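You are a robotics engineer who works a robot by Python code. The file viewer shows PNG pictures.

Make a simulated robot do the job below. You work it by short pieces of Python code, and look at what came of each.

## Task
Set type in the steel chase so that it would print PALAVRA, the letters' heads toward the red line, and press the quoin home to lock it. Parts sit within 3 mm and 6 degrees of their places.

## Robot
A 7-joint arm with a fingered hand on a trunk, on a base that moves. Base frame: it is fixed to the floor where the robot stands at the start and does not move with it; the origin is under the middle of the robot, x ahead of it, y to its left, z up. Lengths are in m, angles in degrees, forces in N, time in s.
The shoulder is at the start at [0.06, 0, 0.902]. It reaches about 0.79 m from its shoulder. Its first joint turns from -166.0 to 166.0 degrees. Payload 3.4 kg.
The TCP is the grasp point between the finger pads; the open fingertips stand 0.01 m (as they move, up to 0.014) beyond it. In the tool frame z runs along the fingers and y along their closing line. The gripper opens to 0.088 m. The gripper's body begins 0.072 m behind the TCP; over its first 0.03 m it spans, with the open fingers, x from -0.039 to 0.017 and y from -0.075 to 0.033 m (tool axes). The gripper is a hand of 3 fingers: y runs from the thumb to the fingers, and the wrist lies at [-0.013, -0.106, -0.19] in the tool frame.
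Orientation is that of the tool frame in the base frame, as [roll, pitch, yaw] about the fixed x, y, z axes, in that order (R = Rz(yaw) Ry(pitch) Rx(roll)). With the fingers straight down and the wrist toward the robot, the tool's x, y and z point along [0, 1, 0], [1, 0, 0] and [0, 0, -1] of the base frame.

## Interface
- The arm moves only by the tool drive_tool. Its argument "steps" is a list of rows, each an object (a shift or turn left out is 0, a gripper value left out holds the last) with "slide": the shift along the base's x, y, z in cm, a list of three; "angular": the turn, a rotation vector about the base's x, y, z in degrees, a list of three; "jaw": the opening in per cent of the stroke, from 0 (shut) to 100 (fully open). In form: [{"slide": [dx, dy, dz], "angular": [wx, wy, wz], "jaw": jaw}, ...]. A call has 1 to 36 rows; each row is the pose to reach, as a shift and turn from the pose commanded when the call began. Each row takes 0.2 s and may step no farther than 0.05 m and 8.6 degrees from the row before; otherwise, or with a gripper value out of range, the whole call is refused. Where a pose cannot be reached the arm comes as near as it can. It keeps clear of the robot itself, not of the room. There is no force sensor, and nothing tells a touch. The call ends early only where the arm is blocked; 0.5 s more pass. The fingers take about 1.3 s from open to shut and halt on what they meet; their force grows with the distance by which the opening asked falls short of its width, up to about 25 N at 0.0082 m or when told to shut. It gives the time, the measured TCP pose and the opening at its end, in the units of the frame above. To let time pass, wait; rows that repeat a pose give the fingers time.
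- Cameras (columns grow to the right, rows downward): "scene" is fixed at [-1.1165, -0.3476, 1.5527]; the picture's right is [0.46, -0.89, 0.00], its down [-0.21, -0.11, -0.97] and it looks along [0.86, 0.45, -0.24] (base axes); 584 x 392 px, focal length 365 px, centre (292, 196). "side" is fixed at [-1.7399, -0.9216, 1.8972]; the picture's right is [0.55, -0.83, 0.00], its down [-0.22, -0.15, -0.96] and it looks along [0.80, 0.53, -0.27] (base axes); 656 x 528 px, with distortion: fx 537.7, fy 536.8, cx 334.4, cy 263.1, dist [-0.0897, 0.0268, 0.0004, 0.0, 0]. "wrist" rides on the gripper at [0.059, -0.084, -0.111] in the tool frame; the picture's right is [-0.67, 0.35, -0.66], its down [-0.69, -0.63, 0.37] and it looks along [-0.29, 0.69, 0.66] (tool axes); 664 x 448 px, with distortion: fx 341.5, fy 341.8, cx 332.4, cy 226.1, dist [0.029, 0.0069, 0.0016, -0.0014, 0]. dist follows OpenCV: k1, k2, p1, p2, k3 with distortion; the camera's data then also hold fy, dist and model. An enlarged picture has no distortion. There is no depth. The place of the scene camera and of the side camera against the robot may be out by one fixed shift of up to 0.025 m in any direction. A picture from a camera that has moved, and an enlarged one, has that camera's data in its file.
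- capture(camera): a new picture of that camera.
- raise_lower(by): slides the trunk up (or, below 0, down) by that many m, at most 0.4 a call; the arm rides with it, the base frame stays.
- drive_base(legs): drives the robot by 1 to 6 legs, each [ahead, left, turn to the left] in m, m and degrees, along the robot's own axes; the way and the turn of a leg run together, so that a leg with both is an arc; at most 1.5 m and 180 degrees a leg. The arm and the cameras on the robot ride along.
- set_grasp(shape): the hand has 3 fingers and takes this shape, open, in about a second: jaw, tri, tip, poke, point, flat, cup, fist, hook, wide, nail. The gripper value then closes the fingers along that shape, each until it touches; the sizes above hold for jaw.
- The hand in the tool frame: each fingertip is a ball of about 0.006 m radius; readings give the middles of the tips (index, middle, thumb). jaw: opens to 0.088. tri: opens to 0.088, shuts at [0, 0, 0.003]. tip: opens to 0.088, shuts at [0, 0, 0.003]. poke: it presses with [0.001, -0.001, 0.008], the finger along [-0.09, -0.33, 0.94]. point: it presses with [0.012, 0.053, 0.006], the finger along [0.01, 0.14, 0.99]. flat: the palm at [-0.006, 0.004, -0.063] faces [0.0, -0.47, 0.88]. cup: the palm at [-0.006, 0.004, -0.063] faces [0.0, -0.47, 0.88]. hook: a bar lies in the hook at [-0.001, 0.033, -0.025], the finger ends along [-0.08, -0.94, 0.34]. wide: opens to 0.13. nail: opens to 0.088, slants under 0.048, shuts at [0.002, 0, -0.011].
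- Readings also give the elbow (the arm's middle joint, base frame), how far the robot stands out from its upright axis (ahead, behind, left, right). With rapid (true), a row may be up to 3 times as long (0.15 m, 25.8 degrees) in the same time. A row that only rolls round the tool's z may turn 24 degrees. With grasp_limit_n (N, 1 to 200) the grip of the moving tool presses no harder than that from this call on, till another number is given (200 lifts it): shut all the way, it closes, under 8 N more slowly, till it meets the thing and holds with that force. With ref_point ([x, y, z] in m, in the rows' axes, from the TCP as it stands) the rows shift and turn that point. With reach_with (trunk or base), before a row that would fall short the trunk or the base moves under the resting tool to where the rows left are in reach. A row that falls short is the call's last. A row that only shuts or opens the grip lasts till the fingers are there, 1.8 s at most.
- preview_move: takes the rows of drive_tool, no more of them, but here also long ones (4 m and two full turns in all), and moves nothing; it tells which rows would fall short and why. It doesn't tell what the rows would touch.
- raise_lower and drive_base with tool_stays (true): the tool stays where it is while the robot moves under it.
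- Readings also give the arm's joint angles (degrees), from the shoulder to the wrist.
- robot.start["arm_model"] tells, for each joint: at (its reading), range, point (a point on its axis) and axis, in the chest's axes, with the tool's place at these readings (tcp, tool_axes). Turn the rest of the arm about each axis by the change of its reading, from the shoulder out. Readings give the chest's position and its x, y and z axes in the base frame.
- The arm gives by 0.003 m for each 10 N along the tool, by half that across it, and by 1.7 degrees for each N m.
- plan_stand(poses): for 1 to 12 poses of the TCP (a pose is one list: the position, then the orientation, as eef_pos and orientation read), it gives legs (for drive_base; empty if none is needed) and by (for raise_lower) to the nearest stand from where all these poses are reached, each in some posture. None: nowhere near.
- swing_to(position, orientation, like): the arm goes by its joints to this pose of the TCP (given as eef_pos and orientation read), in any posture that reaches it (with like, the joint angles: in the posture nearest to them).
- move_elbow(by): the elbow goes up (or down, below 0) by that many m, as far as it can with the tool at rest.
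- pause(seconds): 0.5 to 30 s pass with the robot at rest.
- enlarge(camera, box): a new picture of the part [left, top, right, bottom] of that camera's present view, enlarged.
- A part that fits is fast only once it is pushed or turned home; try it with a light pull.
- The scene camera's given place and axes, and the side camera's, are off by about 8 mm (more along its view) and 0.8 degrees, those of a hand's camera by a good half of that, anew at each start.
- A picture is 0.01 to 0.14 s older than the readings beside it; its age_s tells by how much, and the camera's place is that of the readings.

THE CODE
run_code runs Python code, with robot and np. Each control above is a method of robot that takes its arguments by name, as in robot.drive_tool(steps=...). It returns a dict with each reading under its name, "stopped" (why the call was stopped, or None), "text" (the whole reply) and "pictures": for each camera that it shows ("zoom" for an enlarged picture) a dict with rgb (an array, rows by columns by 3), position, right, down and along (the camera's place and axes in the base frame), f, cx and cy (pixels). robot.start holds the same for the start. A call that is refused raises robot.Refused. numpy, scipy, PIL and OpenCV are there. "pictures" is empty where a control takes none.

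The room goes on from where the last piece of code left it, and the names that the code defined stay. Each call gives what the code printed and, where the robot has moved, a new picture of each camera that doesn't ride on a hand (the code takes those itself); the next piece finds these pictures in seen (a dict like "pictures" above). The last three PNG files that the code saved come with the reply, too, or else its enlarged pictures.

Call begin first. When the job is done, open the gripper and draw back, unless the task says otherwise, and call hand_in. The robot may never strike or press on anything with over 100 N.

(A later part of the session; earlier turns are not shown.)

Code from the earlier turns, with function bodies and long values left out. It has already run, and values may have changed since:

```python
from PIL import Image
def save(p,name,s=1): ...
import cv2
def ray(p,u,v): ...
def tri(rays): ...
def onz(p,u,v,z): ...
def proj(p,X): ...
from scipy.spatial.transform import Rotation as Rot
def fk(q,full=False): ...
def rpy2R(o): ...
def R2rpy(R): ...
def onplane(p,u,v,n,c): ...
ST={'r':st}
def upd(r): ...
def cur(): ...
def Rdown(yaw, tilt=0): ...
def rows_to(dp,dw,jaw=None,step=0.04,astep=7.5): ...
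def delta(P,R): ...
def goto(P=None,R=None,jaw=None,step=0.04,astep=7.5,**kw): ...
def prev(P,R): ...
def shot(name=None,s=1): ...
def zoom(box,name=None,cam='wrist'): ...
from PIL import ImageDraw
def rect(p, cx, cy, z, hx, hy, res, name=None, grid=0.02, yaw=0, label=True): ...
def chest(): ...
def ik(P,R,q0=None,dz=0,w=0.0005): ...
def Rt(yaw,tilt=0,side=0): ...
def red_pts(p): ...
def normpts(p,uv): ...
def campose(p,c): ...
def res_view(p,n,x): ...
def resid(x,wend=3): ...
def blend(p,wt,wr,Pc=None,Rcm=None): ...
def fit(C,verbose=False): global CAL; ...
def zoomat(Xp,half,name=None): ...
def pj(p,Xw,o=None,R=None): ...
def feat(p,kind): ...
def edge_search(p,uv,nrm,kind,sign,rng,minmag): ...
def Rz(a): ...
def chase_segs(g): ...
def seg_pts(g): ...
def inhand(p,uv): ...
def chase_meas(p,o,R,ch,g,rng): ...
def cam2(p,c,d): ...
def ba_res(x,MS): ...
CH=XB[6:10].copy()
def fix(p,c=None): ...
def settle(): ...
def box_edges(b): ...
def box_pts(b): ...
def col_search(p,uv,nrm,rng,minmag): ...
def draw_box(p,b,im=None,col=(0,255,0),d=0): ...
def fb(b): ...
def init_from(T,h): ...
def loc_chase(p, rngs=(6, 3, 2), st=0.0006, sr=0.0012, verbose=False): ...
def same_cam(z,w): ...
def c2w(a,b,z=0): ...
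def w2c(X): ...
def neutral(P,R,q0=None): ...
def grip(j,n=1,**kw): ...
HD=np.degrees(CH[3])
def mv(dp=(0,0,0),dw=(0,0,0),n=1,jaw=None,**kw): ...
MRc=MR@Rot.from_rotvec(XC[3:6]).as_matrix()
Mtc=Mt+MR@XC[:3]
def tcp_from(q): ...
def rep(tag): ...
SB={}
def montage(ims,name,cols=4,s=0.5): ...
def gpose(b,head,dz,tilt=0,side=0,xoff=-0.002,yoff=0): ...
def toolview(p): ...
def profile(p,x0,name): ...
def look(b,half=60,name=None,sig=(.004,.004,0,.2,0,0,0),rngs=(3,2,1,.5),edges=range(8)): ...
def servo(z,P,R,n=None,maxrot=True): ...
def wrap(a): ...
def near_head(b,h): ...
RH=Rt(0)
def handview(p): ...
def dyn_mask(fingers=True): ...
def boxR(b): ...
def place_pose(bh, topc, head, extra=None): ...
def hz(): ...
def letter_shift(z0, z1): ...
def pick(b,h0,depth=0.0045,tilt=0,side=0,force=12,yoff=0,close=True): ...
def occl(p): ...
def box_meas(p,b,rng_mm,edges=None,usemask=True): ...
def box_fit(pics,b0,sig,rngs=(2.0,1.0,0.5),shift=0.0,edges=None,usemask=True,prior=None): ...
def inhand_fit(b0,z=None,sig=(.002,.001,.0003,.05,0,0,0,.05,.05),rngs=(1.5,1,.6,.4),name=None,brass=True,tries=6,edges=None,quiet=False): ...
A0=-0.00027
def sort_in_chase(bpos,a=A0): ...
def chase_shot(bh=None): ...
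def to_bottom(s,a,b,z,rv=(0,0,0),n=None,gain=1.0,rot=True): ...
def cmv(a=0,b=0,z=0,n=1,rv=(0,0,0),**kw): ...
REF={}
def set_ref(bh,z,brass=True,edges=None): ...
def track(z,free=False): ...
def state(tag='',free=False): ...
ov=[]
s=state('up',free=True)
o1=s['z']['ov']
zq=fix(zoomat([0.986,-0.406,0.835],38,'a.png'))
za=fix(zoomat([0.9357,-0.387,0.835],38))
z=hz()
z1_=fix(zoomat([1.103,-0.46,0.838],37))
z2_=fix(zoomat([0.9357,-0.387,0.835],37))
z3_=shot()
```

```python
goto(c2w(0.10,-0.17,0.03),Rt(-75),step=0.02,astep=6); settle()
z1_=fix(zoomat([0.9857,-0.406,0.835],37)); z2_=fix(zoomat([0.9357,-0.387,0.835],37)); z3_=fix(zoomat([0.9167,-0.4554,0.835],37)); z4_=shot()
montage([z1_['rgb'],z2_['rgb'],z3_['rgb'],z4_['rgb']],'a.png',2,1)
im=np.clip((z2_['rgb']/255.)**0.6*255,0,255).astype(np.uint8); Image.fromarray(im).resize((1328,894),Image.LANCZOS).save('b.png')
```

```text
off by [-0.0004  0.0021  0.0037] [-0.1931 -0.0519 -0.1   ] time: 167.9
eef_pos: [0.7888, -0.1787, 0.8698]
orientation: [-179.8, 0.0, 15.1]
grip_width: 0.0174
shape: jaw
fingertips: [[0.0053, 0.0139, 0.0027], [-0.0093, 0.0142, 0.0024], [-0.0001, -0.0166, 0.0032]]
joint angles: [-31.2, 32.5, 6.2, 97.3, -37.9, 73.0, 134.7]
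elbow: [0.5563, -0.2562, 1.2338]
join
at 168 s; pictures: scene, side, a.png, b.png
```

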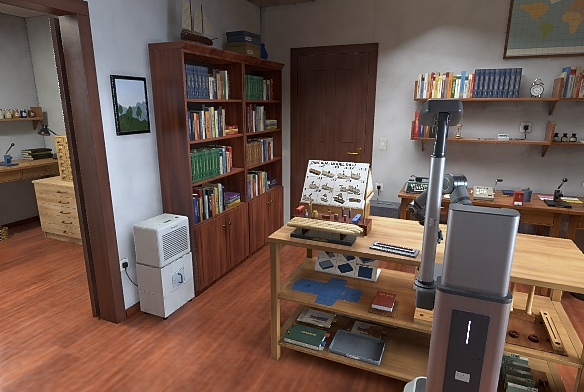

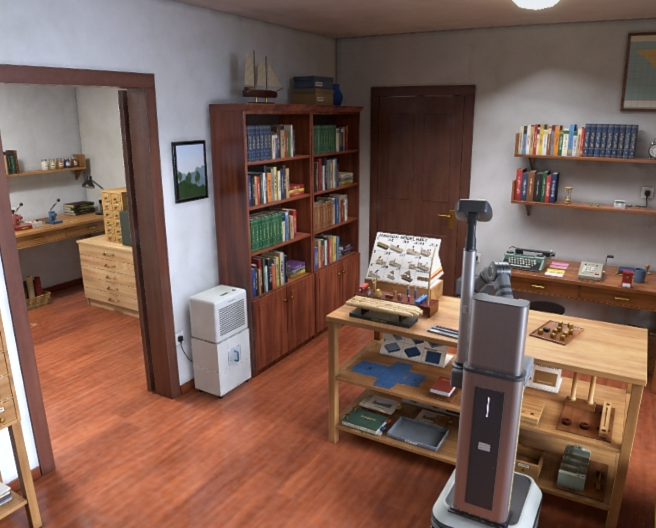

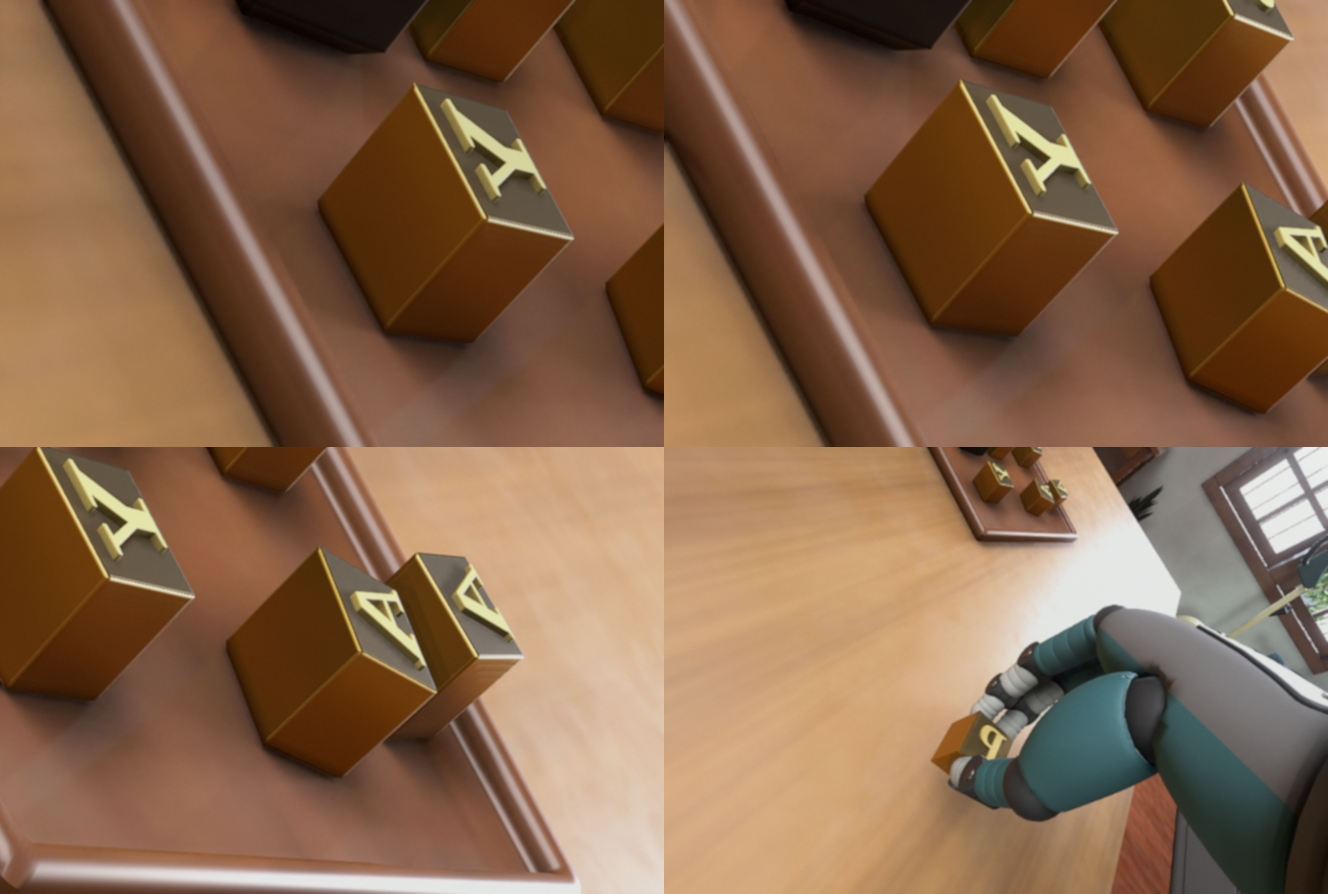

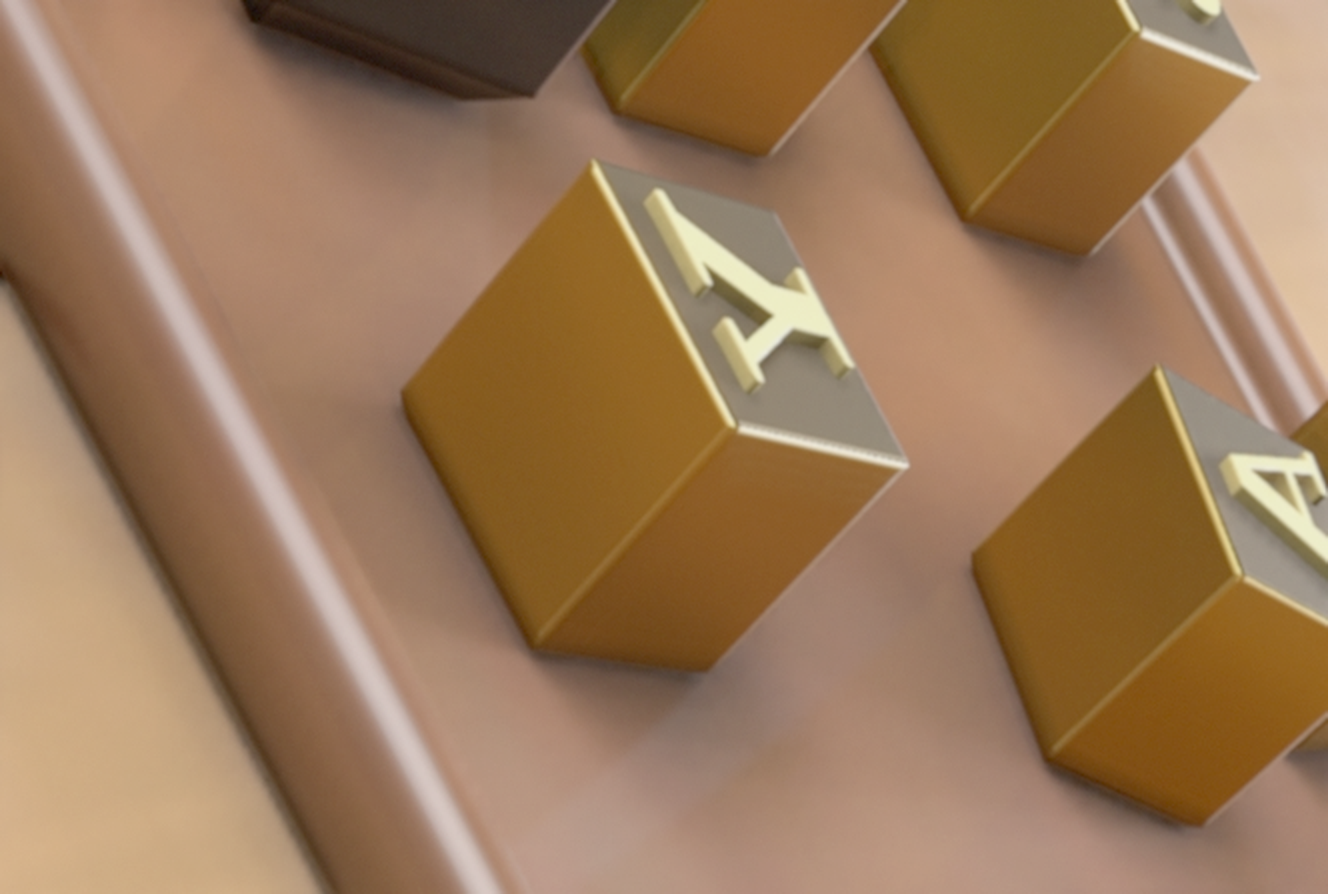

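```python
goto(c2w(0.08,-0.14,0.05),Rt(HD),step=0.02,astep=6); settle()
b0=np.array([0.0,-0.0021,0.0022,0,.0218,.0218,.0222,0,0])
b1,z=inhand_fit(b0)
SZ=np.array([.02195,.02195,.0225])
b0=b1.copy(); b0[4:7]=SZ
b2,z=inhand_fit(b0,sig=(.002,.002,.002,.05,0,0,0,.05,.05))
b0=b2.copy(); b0[2]=b1[2]-0.0013
bh,z=inhand_fit(b0,sig=(.002,.002,.0001,.05,0,0,0,.05,.05)); set_ref(bh,z); ov=[z['ov']]
P,R=place_pose(bh,c2w(A0,-0.075,0.0225+0.02),HD)
goto(P,R,step=0.02,astep=6); settle(); s=state('20')
to_bottom(s,0,-0.075,0.005); settle(); s=state('5')
to_bottom(s,0,-0.075,0.003); settle(); s=state('3'); ov.append(s['z']['ov'])
montage(ov,'a.png',2,1)
```

```text
in hand: xyz -0.0009 -0.0022 0.0022 yaw 0.85 size 21.80 21.80 22.20 tilt 0.35 -0.83 37.8 197 0.028
in hand: xyz -0.0002 -0.0027 0.0012 yaw 0.88 size 21.95 21.95 22.50 tilt 0.26 -0.95 37.8 197 0.032
in hand: xyz 0.0000 -0.0028 0.0009 yaw 0.90 size 21.95 21.95 22.50 tilt 0.30 -0.94 38.1 197 0.039
off by [0.0032 0.0011 0.0012] [0.2068 0.1235 0.1861] time: 173.9
eef_pos: [0.692, -0.0731, 0.8839]
orientation: [-179.2, 0.5, 84.9]
grip_width: 0.0169
shape: jaw
fingertips: [[0.0053, 0.0139, 0.0027], [-0.0093, 0.0142, 0.0024], [0.0017, -0.0163, 0.0032]]
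joint angles: [-38.8, 13.1, 17.4, 124.0, -59.4, 43.2, 109.0]
elbow: [0.4825, -0.2885, 1.2757]
join
20 bot [ -2.89 -75.39  18.28] rot [-0.6 -0.3 -0.6] | hand [-0.3 -2.4  1.1] [-0.1 -1.   0.3] None | tcp [ -3.  -72.8  39.7] d [0.2 0.3 0.1] 137
5 bot [  0.51 -74.14   4.56] rot [-0.4  0.2 -0.2] | hand [-0.3 -2.3  1.2] [-0.3 -0.8  0.2] None | tcp [  0.6 -71.7  25.9] d [-0.3 -0.3 -0.6] 128
3 bot [ -0.59 -75.81   3.71] rot [ 0.3  0.  -0.1] | hand [-0.3 -2.3  1.2] [-0.3 -0.8  0.3] None | tcp [ -0.5 -73.6  25.1] d [-0.2  0.2  0.5] 128
at 177 s; pictures: scene, side, a.png
```

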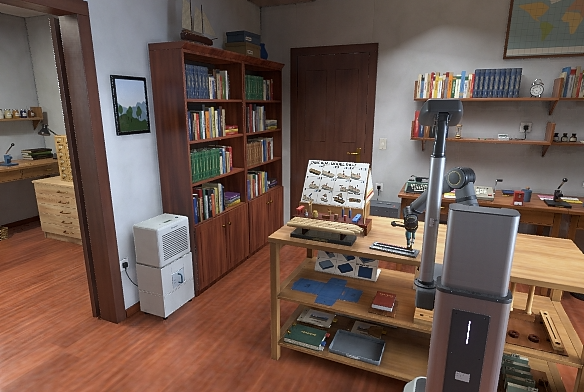

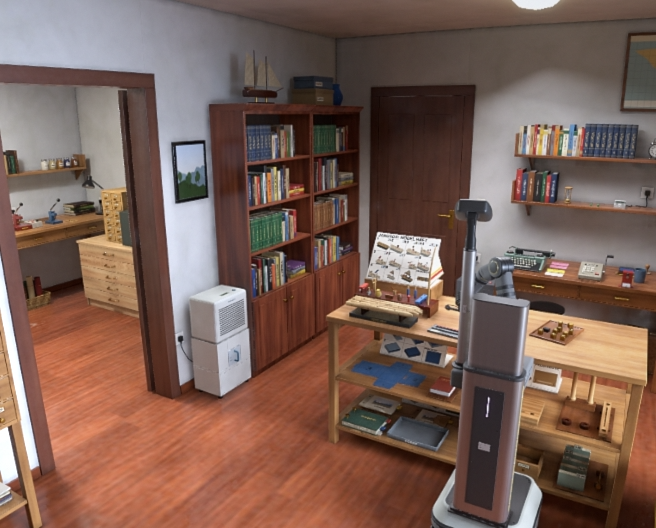

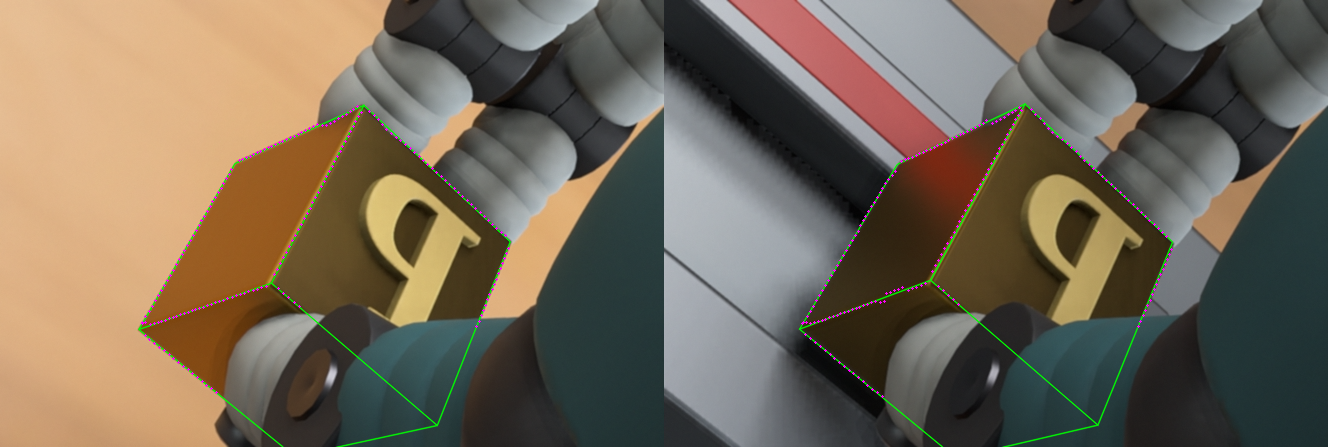

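```python
def corner_px(s):
    return pj(handview(s['z']),box_edges(s['bh'])[0])[[0,3,4,7]]
def descend(s,zend,atgt=-0.0002,step=2.0,maxn=10,thr=6):
    c0=corner_px(s); ov=[]
    for k in range(maxn):
        if s['bot'][2]<zend+0.0007: break
        da=np.clip((atgt-s['bot'][0])*1000*0.5,-0.5,0.5) if s['bot'][2]>-0.001 else 0
        cmv(a=da,z=-min(step,(s['bot'][2]-zend)*1000)); settle(); s=state('dn'); ov.append(s['z']['ov'])
        d=np.linalg.norm(corner_px(s)-c0,axis=1).max()
        if d>thr: print('shifted in hand by',d.round(1),'px'); break
    return s,ov
s,ov=descend(s,-0.004)
montage(ov[-4:],'a.png',2,1)
```

```text
dn bot [  0.25 -75.25   1.97] rot [ 0.2  0.  -0.2] | hand [-0.3 -2.3  1.2] [-0.4 -0.8  0.2] None | tcp [  0.3 -73.   23.3] d [-0.  -0.   0.2] 127
dn bot [ -0.19 -76.12  -0.16] rot [-1.  -0.3 -0.9] | hand [-0.1 -2.2  1. ] [-1.6 -1.1 -0.5] None | tcp [ -0.4 -73.5  21.4] d [-0.  -0.4  0.5] 126
dn bot [ -0.03 -77.01  -2.71] rot [-0.4  0.2 -0.1] | hand [ 0.9 -2.9  0.4] [-0.9 -0.6  0.3] None | tcp [ -1.1 -73.9  19.4] d [ 0.2 -0.4 -0.3] 127
shifted in hand by 7.7 px
at 181 s; pictures: scene, side, a.png
```

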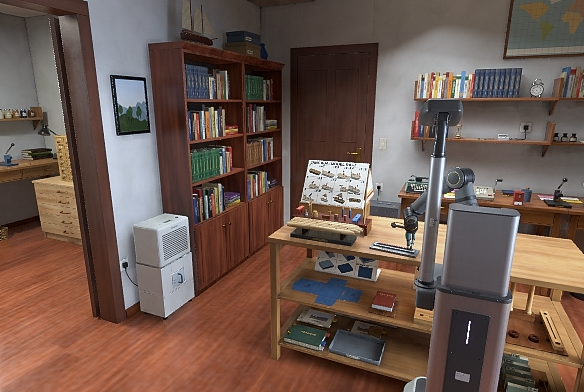

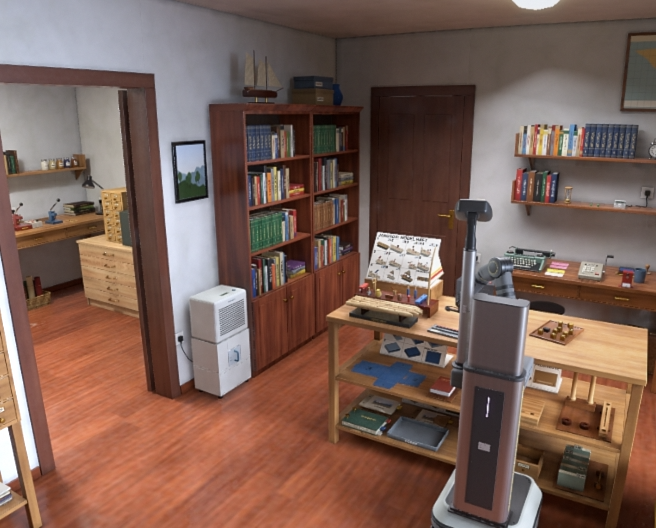

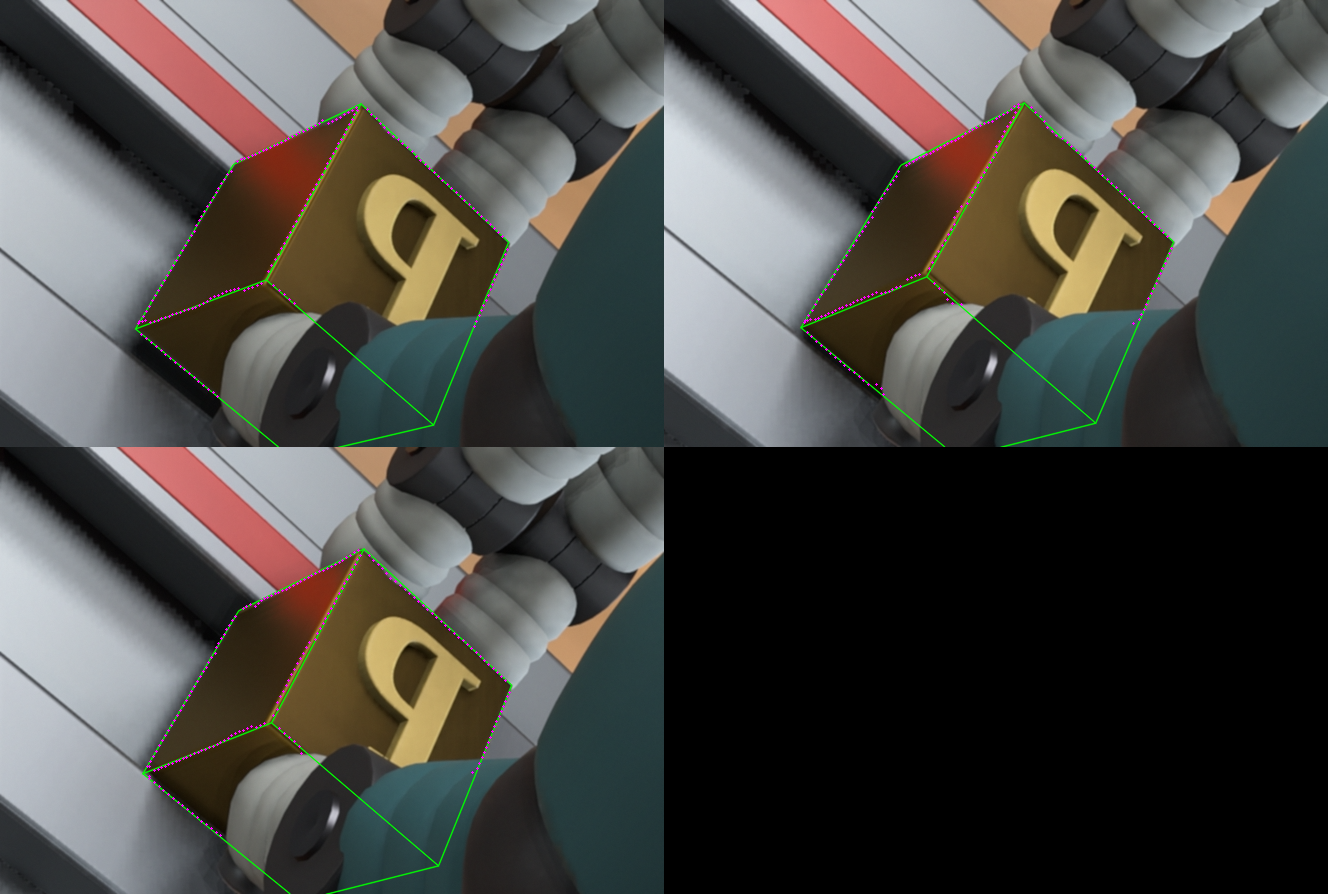

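```python
REF['edges']=[0,1,2,3,4,5,6,7,8,9,11]
ov=[]
cmv(a=0.7,z=-2); settle(); s=state('dn'); ov.append(s['z']['ov'])
cmv(z=-2); settle(); s=state('dn'); ov.append(s['z']['ov'])
montage(ov,'a.png',2,1)
```

```text
dn bot [  0.39 -76.63  -4.67] rot [-0.1  0.7 -0.1] | hand [ 0.1 -2.4  0.9] [-0.7 -0.1  0.3] None | tcp [  0.3 -74.2  16.9] d [-0.3  0.4 -0.1] 123
dn bot [  0.16 -77.09  -7.44] rot [-0.8  0.9  0.6] | hand [ 0.3 -2.6  0.6] [-1.4  0.   0.6] None | tcp [ -0.1 -74.2  14.5] d [ 0.1  0.1 -1. ] 124
at 183 s; pictures: scene, side, a.png
```

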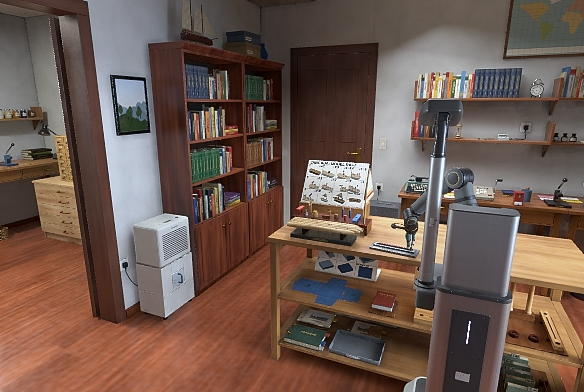

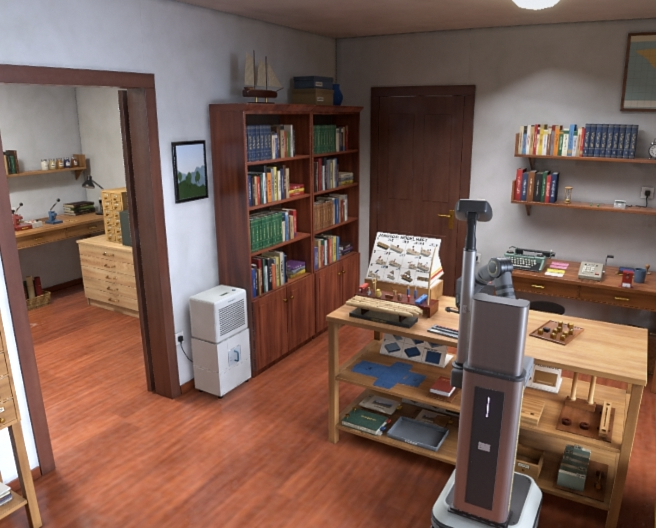

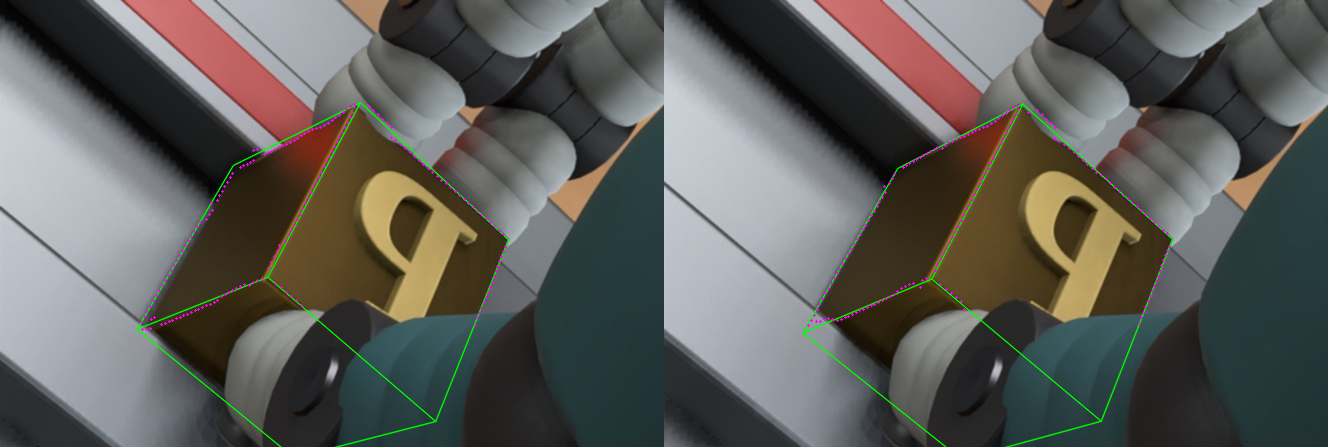

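```python
ov=[]
cmv(b=-3.5,n=2); settle(); s=state('sl'); ov.append(s['z']['ov'])
cmv(b=-1.5,n=1); settle(); s=state('sl'); ov.append(s['z']['ov'])
cmv(b=-1.5,n=1); settle(); s=state('sl'); ov.append(s['z']['ov'])
montage(ov+[s['w']['rgb']],'a.png',2,1)
```

```text
sl bot [  0.05 -80.47  -6.34] rot [-0.4  0.1  0.3] | hand [-0.5 -2.2  1. ] [-0.9 -0.8  0.3] None | tcp [  0.3 -78.1  15.2] d [-0.3 -0.3 -0. ] 126
sl bot [  0.07 -81.62  -6.03] rot [0.1 0.4 0.2] | hand [-0.7 -2.1  0.9] [-0.4 -0.5  0.2] None | tcp [  0.6 -79.5  15.6] d [ 0.1 -0.8  0.6] 123
sl bot [  0.09 -82.61  -5.86] rot [0.2 0.3 0.2] | hand [-0.7 -2.1  0.9] [-0.4 -0.5  0.2] None | tcp [  0.6 -80.5  15.7] d [-0.1  0.1 -0. ] 123
at 187 s; pictures: scene, side, a.png
```

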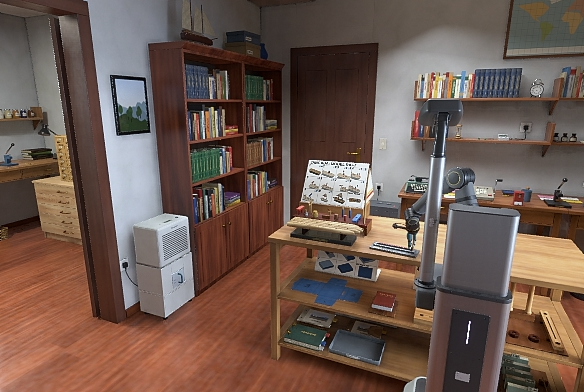

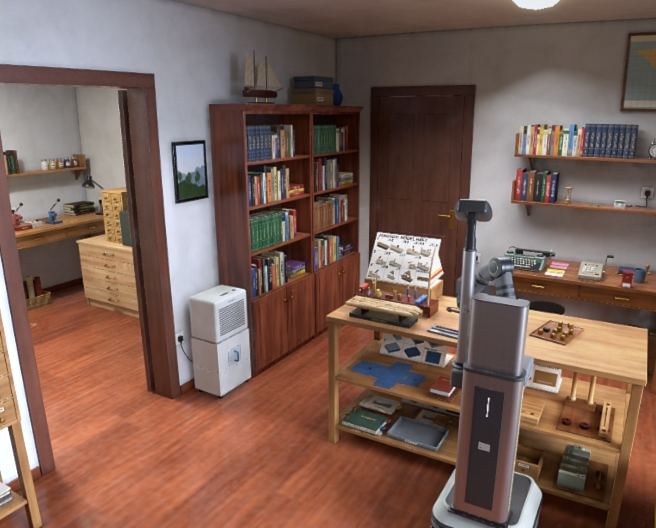

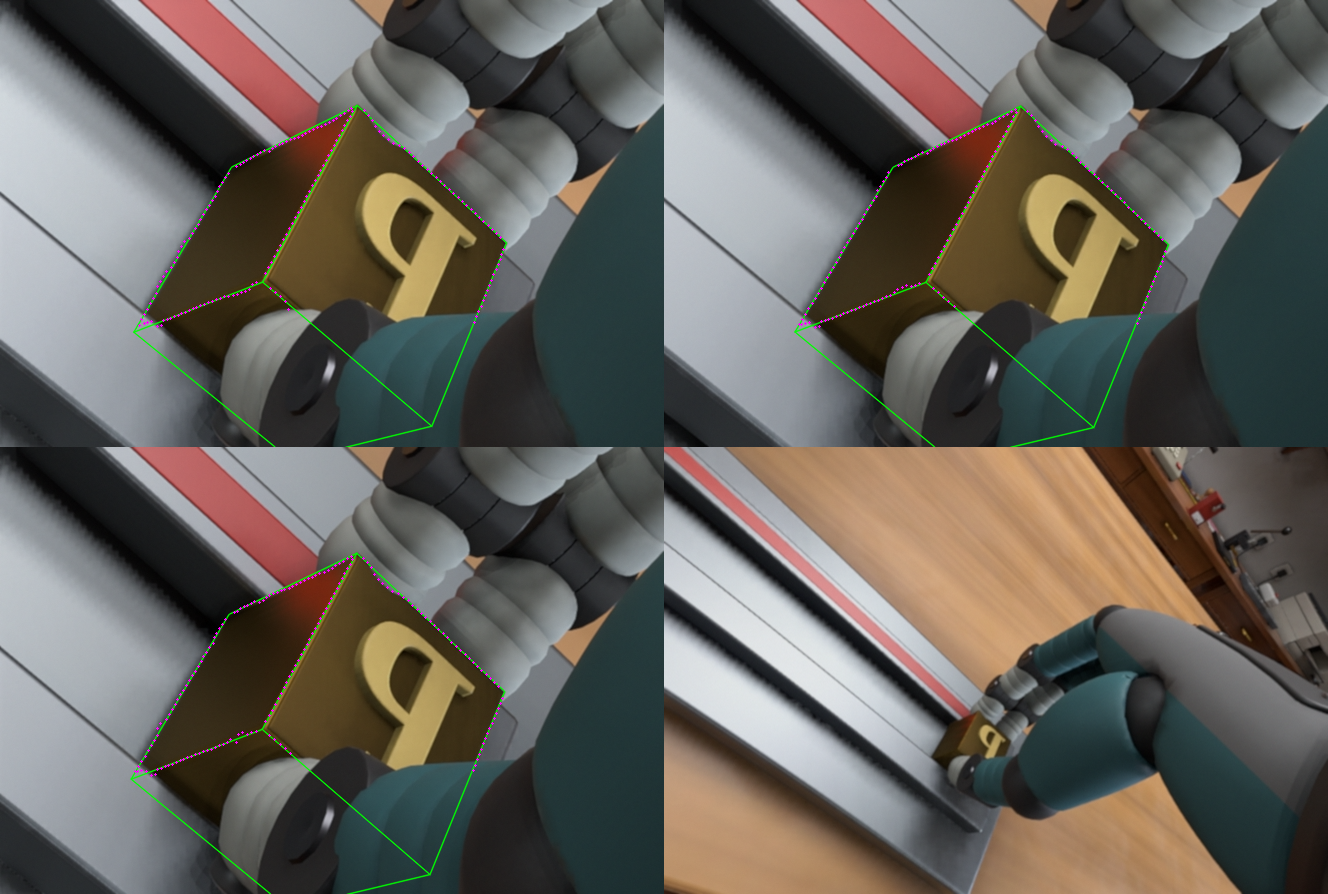

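```python
ov=[]
cmv(b=-0.8,z=-2,n=1); settle(); s=state('dn'); ov.append(s['z']['ov'])
cmv(b=-0.5,z=-1.2,n=1); settle(); s=state('dn'); ov.append(s['z']['ov'])
print(ST['r']['fingertips'])
montage(ov,'a.png',2,1)
```

```text
dn bot [  0.14 -82.55  -7.63] rot [ 0.3 -0.1  0.3] | hand [-0.6 -2.3  1.1] [-0.2 -0.9  0.3] None | tcp [  0.4 -80.4  13.8] d [-0.8  0.2  0.4] 122
dn bot [  0.13 -82.53  -7.65] rot [0.3 0.  0.2] | hand [-0.5 -2.3  1.1] [-0.2 -0.8  0.3] None | tcp [  0.4 -80.4  13.8] d [-0.8  0.2  0.4] 122
[[0.0045, 0.0142, 0.0036], [-0.0095, 0.0141, 0.0042], [0.0006, -0.0163, 0.0018]]
at 189 s; pictures: scene, side, a.png
```

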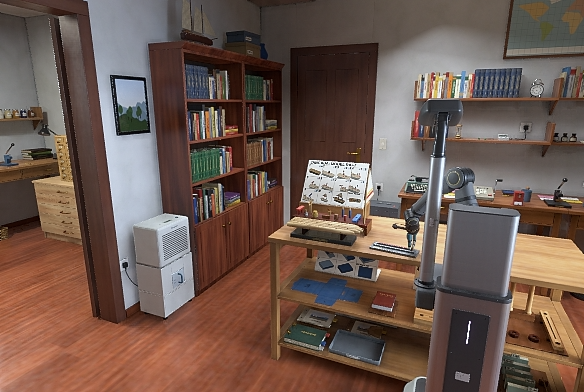

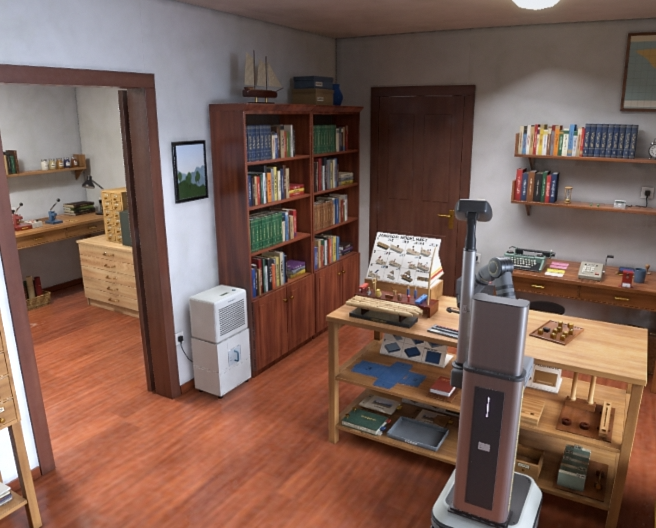

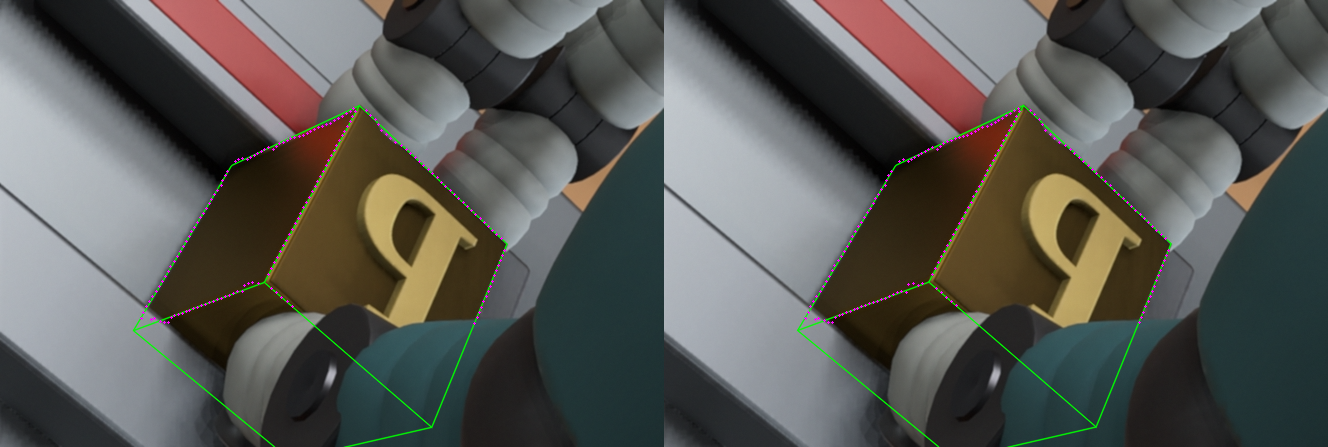

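```python
r=grip(40); print(r['grip_width'],r['eef_pos'])
cmv(z=40,n=4)
def inspect(bc,name='b.png',half=None,P=None,R=None):
    goto(c2w(-0.012,bc-0.028,0.085) if P is None else P,Rt(HD+15,-12) if R is None else R,step=0.02,astep=5); settle()
    w=chase_shot(); z=same_cam(zoomat(c2w(0,bc,0.012),half or 75),w); z['mask']=dyn_mask(True)
    return w,z
def ruler(z,bc,zz,hb=0.03,ha=0.025,res=0.00008,name=None):
    c=c2w(0,bc); im=rect(z,c[0],c[1],CH[2]+zz,ha,hb,res,yaw=HD); I=Image.fromarray(im);d=ImageDraw.Draw(I)
    for k in range(-int(ha*1000),int(ha*1000)+1):
        i=(ha-k/1000)/res;d.line([(0,i),(14 if k%5==0 else 7,i)],fill=(0,255,255))
        if k%5==0:d.text((16,i-5),str(k),fill=(0,255,255))
    for k in range(int(np.ceil((bc-hb)*1000)),int((bc+hb)*1000)+1):
        j=(bc+hb-k/1000)/res;d.line([(j,0),(j,14 if k%5==0 else 7)],fill=(0,255,255))
        if k%10==0:d.text((j-8,16),str(k),fill=(0,255,255))
    if name: I.save(name)
    return np.array(I)
PLACED=[np.r_[c2w(A0,-0.0825,0.014),CH[3],SZ]]
w,z=inspect(-0.0825)
def fit_placed(z,b,edges=range(4),zfree=False):
    z['_occ']=np.zeros(z['rgb'].shape[:2],bool)
    b,i=box_fit([z],b,[.002,.002,.003 if zfree else 0,.05,0,0,0],(2,1,.6,.4),edges=edges)
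    print('placed: a,b,z',((w2c(b[:3])-[A0,0,0])*1000).round(2),'yaw',round(np.degrees(b[3]-CH[3]),2),i['n'],i['mad']); return b
b=fit_placed(z,PLACED[0],zfree=True); b1=fit_placed(z,PLACED[0]); print(w2c(z['position'])*1000,w['d'],w['nok'])
montage([draw_box(z,b),w['rgb']],'a.png',2,1); ruler(z,-0.0825,0,name='b.png')
```

```text
0.0334 [0.6957, -0.0812, 0.856]
placed: a,b,z [  1.47 -82.76  11.04] yaw -0.16 96 0.016
placed: a,b,z [  0.08 -82.39  14.  ] yaw -0.56 96 0.045
[-83.2784 -68.1928 212.5518] [ 0.0002  0.0002 -0.0002  0.0001 -0.0009 -0.0001] [26 25  0  0 25 28 27 22  0 16]
at 193 s; pictures: scene, side, a.png, b.png
```

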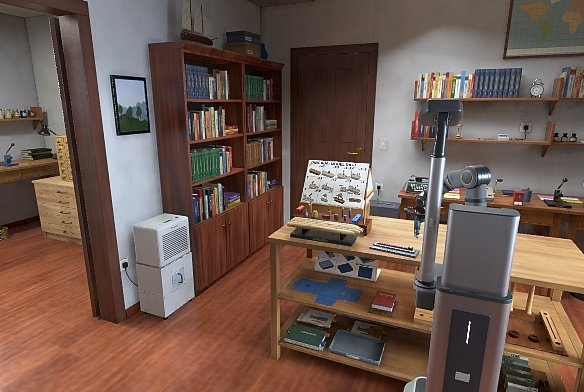

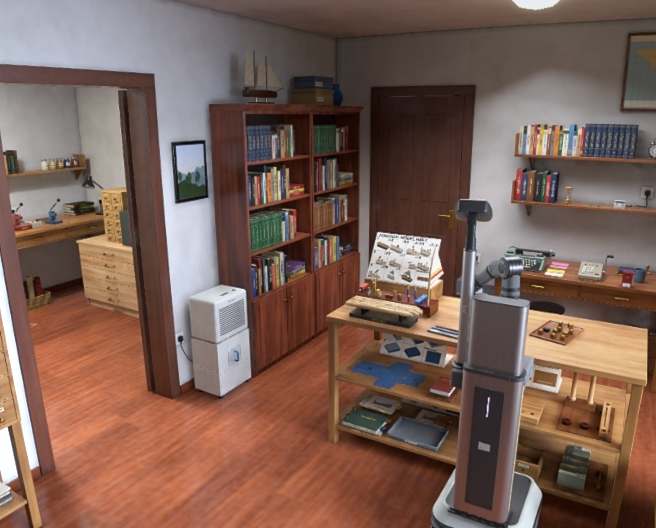

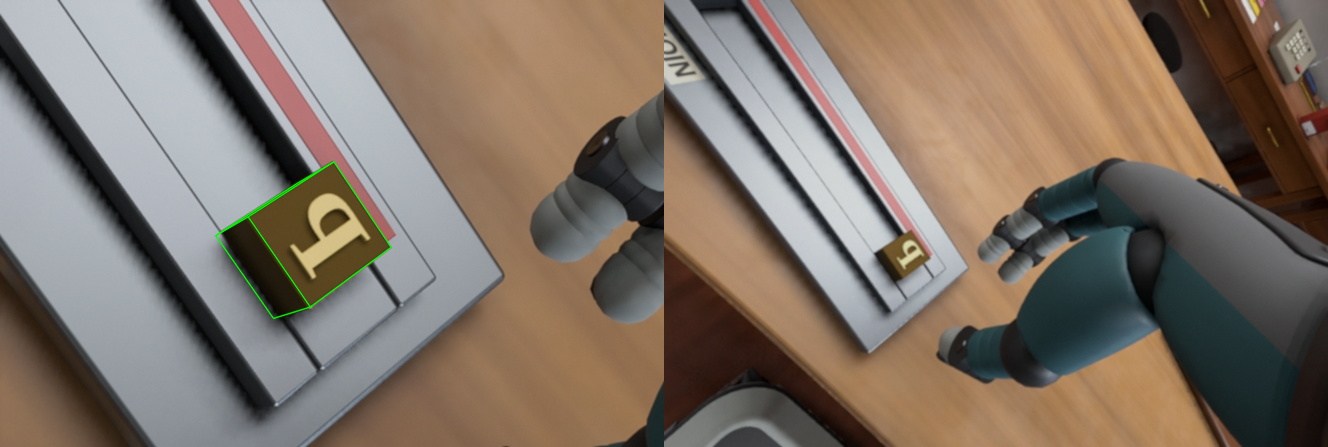

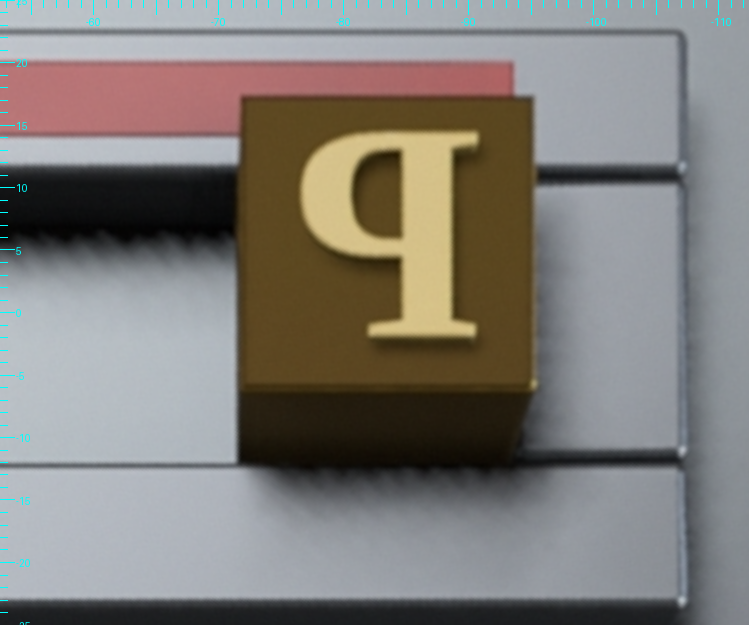

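```python
PLACED=[np.r_[c2w(A0,-0.0825,0.014),CH[3],SZ]]; ZS=0.8437
def look(b,half=60,name=None,sig=(.004,.004,0,.2,0,0,0),rngs=(3,2,1,.5),edges=range(8),brass=True):
    z=fix(zoomat(b[:3]-[0,0,0.005],half)); z['mask']=dyn_mask(); z['brass']=brass
    bb,i=box_fit([z],b,sig,rngs,edges=edges)
    im=draw_box(z,bb); tv=toolview(z)
    for t in ST['r']['fingertips']:
        u=pj(tv,np.array(t))[0]; rad=z['f']*0.006/((np.array(t)-Mtc)@MRc[:,2]); cv2.circle(im,(int(u[0]),int(u[1])),int(rad),(0,255,255),1,cv2.LINE_AA)
    z['ov']=im
    if name: Image.fromarray(im).save(name)
    p,R=tcp_from(z); z['rel']=R.T@(bb[:3]-p)
    print(fb(bb),i['n'],i['mad'],'in tool mm',(z['rel']*1000).round(1))
    return bb,z
def gpose(b,head,dz,tilt=0,side=0,xoff=-0.0025,yoff=0):
    R=Rt(head,tilt,side)
    return b[:3]+[0,0,dz]-R@np.array([xoff,yoff,0.003]),R
def approach(b,h,jaw=38,tilt=0,side=0,via=True):
    P,R=gpose(b,near_head(b,h),0.04,tilt,side)
    if via:
        V=np.array([0.85,-0.28,0.925]); goto(V,Rt((h+HD)/2),jaw=jaw,step=0.035)
    t=prev(P+[0,0,0.02],R)
    if not t.startswith('every'): print(t); return False
    goto(P+[0,0,0.02],R,jaw=jaw,step=0.035); r=goto(P,R,step=0.02); settle(); print(r['joint angles'],r['grip_width']); return True
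def pick(b,h0,depth=0.0055,tilt=0,side=0,force=10,yoff=0,close=True,brass=True,ytol=0.002):
    ov=[]
    b,z=look(b,brass=brass); ov.append(z['ov'])
    servo(z,*gpose(b,near_head(b,h0),0.013,tilt,side,yoff=yoff)); settle()
    for k in range(3):
        b,z=look(b,brass=brass); P,R=gpose(b,near_head(b,h0),0.013,tilt,side,yoff=yoff); e=P-tcp_from(z)[0]
        if np.linalg.norm(e[:2])<0.0018 or k==2: break
        servo(z,P,R); settle()
    ov.append(z['ov'])
    for k in range(4):
        servo(z,*gpose(b,near_head(b,h0),-depth,tilt,side,yoff=yoff)); settle()
        b,z=look(b,rngs=(2,1,.5),brass=brass); P,R=gpose(b,near_head(b,h0),-depth,tilt,side,yoff=yoff); e=R.T@(P-tcp_from(z)[0])
        if abs(e[0])<0.0011 and abs(e[1])<ytol and abs(e[2])<0.0011: break
    ov.append(z['ov']); print('grasp error',(e*1000).round(1))
    p,Rc=tcp_from(z); RHw=Rc@RH.T
    Rb=RHw.T@Rz(np.radians(near_head(b,h0))); 
    yaw=np.arctan2(Rb[1,0],Rb[0,0]); tv=Rot.from_matrix(Rb@Rz(-yaw)).as_rotvec()
    bh=np.r_[RHw.T@(b[:3]-p),yaw,b[4:7],tv[:2]]
    if not close or np.abs(e).max()>0.003:
        montage(ov,'a.png',2,1); return None
    r=grip(0,grasp_limit_n=force); print(r['grip_width'],r['fingertips'])
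    mv([0,0,0.024],n=3); r=mv([0,0,0.04],n=2); print(r['grip_width'],r['fingertips']); print('expected',fb(bh))
    bh[0]=bh[0]-z['rel'][1] if False else bh[0]
    ov.append(hz()['rgb']); montage(ov,'a.png',2,1)
    return bh
for k in SB: SB[k][4:7]=SZ
SB['A2'][3]=np.radians(62)
if approach(SB['A2'],62): bh=pick(SB['A2'],62)
```

```text
[24.5, 43.5, -4.5, 74.1, 44.5, 66.8, -105.5] 0.0327
xyz 0.9171 -0.4558 0.8492 yaw 66.53 size 21.95 21.95 22.50 197 0.054 in tool mm [-2.3  2.4 44.3]
xyz 0.9167 -0.4555 0.8492 yaw 65.03 size 21.95 21.95 22.50 160 0.067 in tool mm [-2.6 -0.6 15.3]
xyz 0.9170 -0.4554 0.8492 yaw 64.97 size 21.95 21.95 22.50 140 0.068 in tool mm [-3.1  0.2 -3.9]
xyz 0.9178 -0.4556 0.8492 yaw 65.03 size 21.95 21.95 22.50 139 0.039 in tool mm [-1.8 -0.  -2. ]
grasp error [ 0.7 -0.   0.5]
0.0157 [[0.0043, 0.0129, 0.0043], [-0.0088, 0.0145, 0.0029], [0.0005, -0.0158, 0.0029]]
0.0149 [[0.0059, 0.0131, 0.0035], [-0.0088, 0.0145, 0.0029], [0.0005, -0.0158, 0.0029]]
expected xyz -0.0000 -0.0018 0.0020 yaw -0.13 size 21.95 21.95 22.50 tilt 0.08 -0.02
at 207 s; pictures: scene, side, a.png
```

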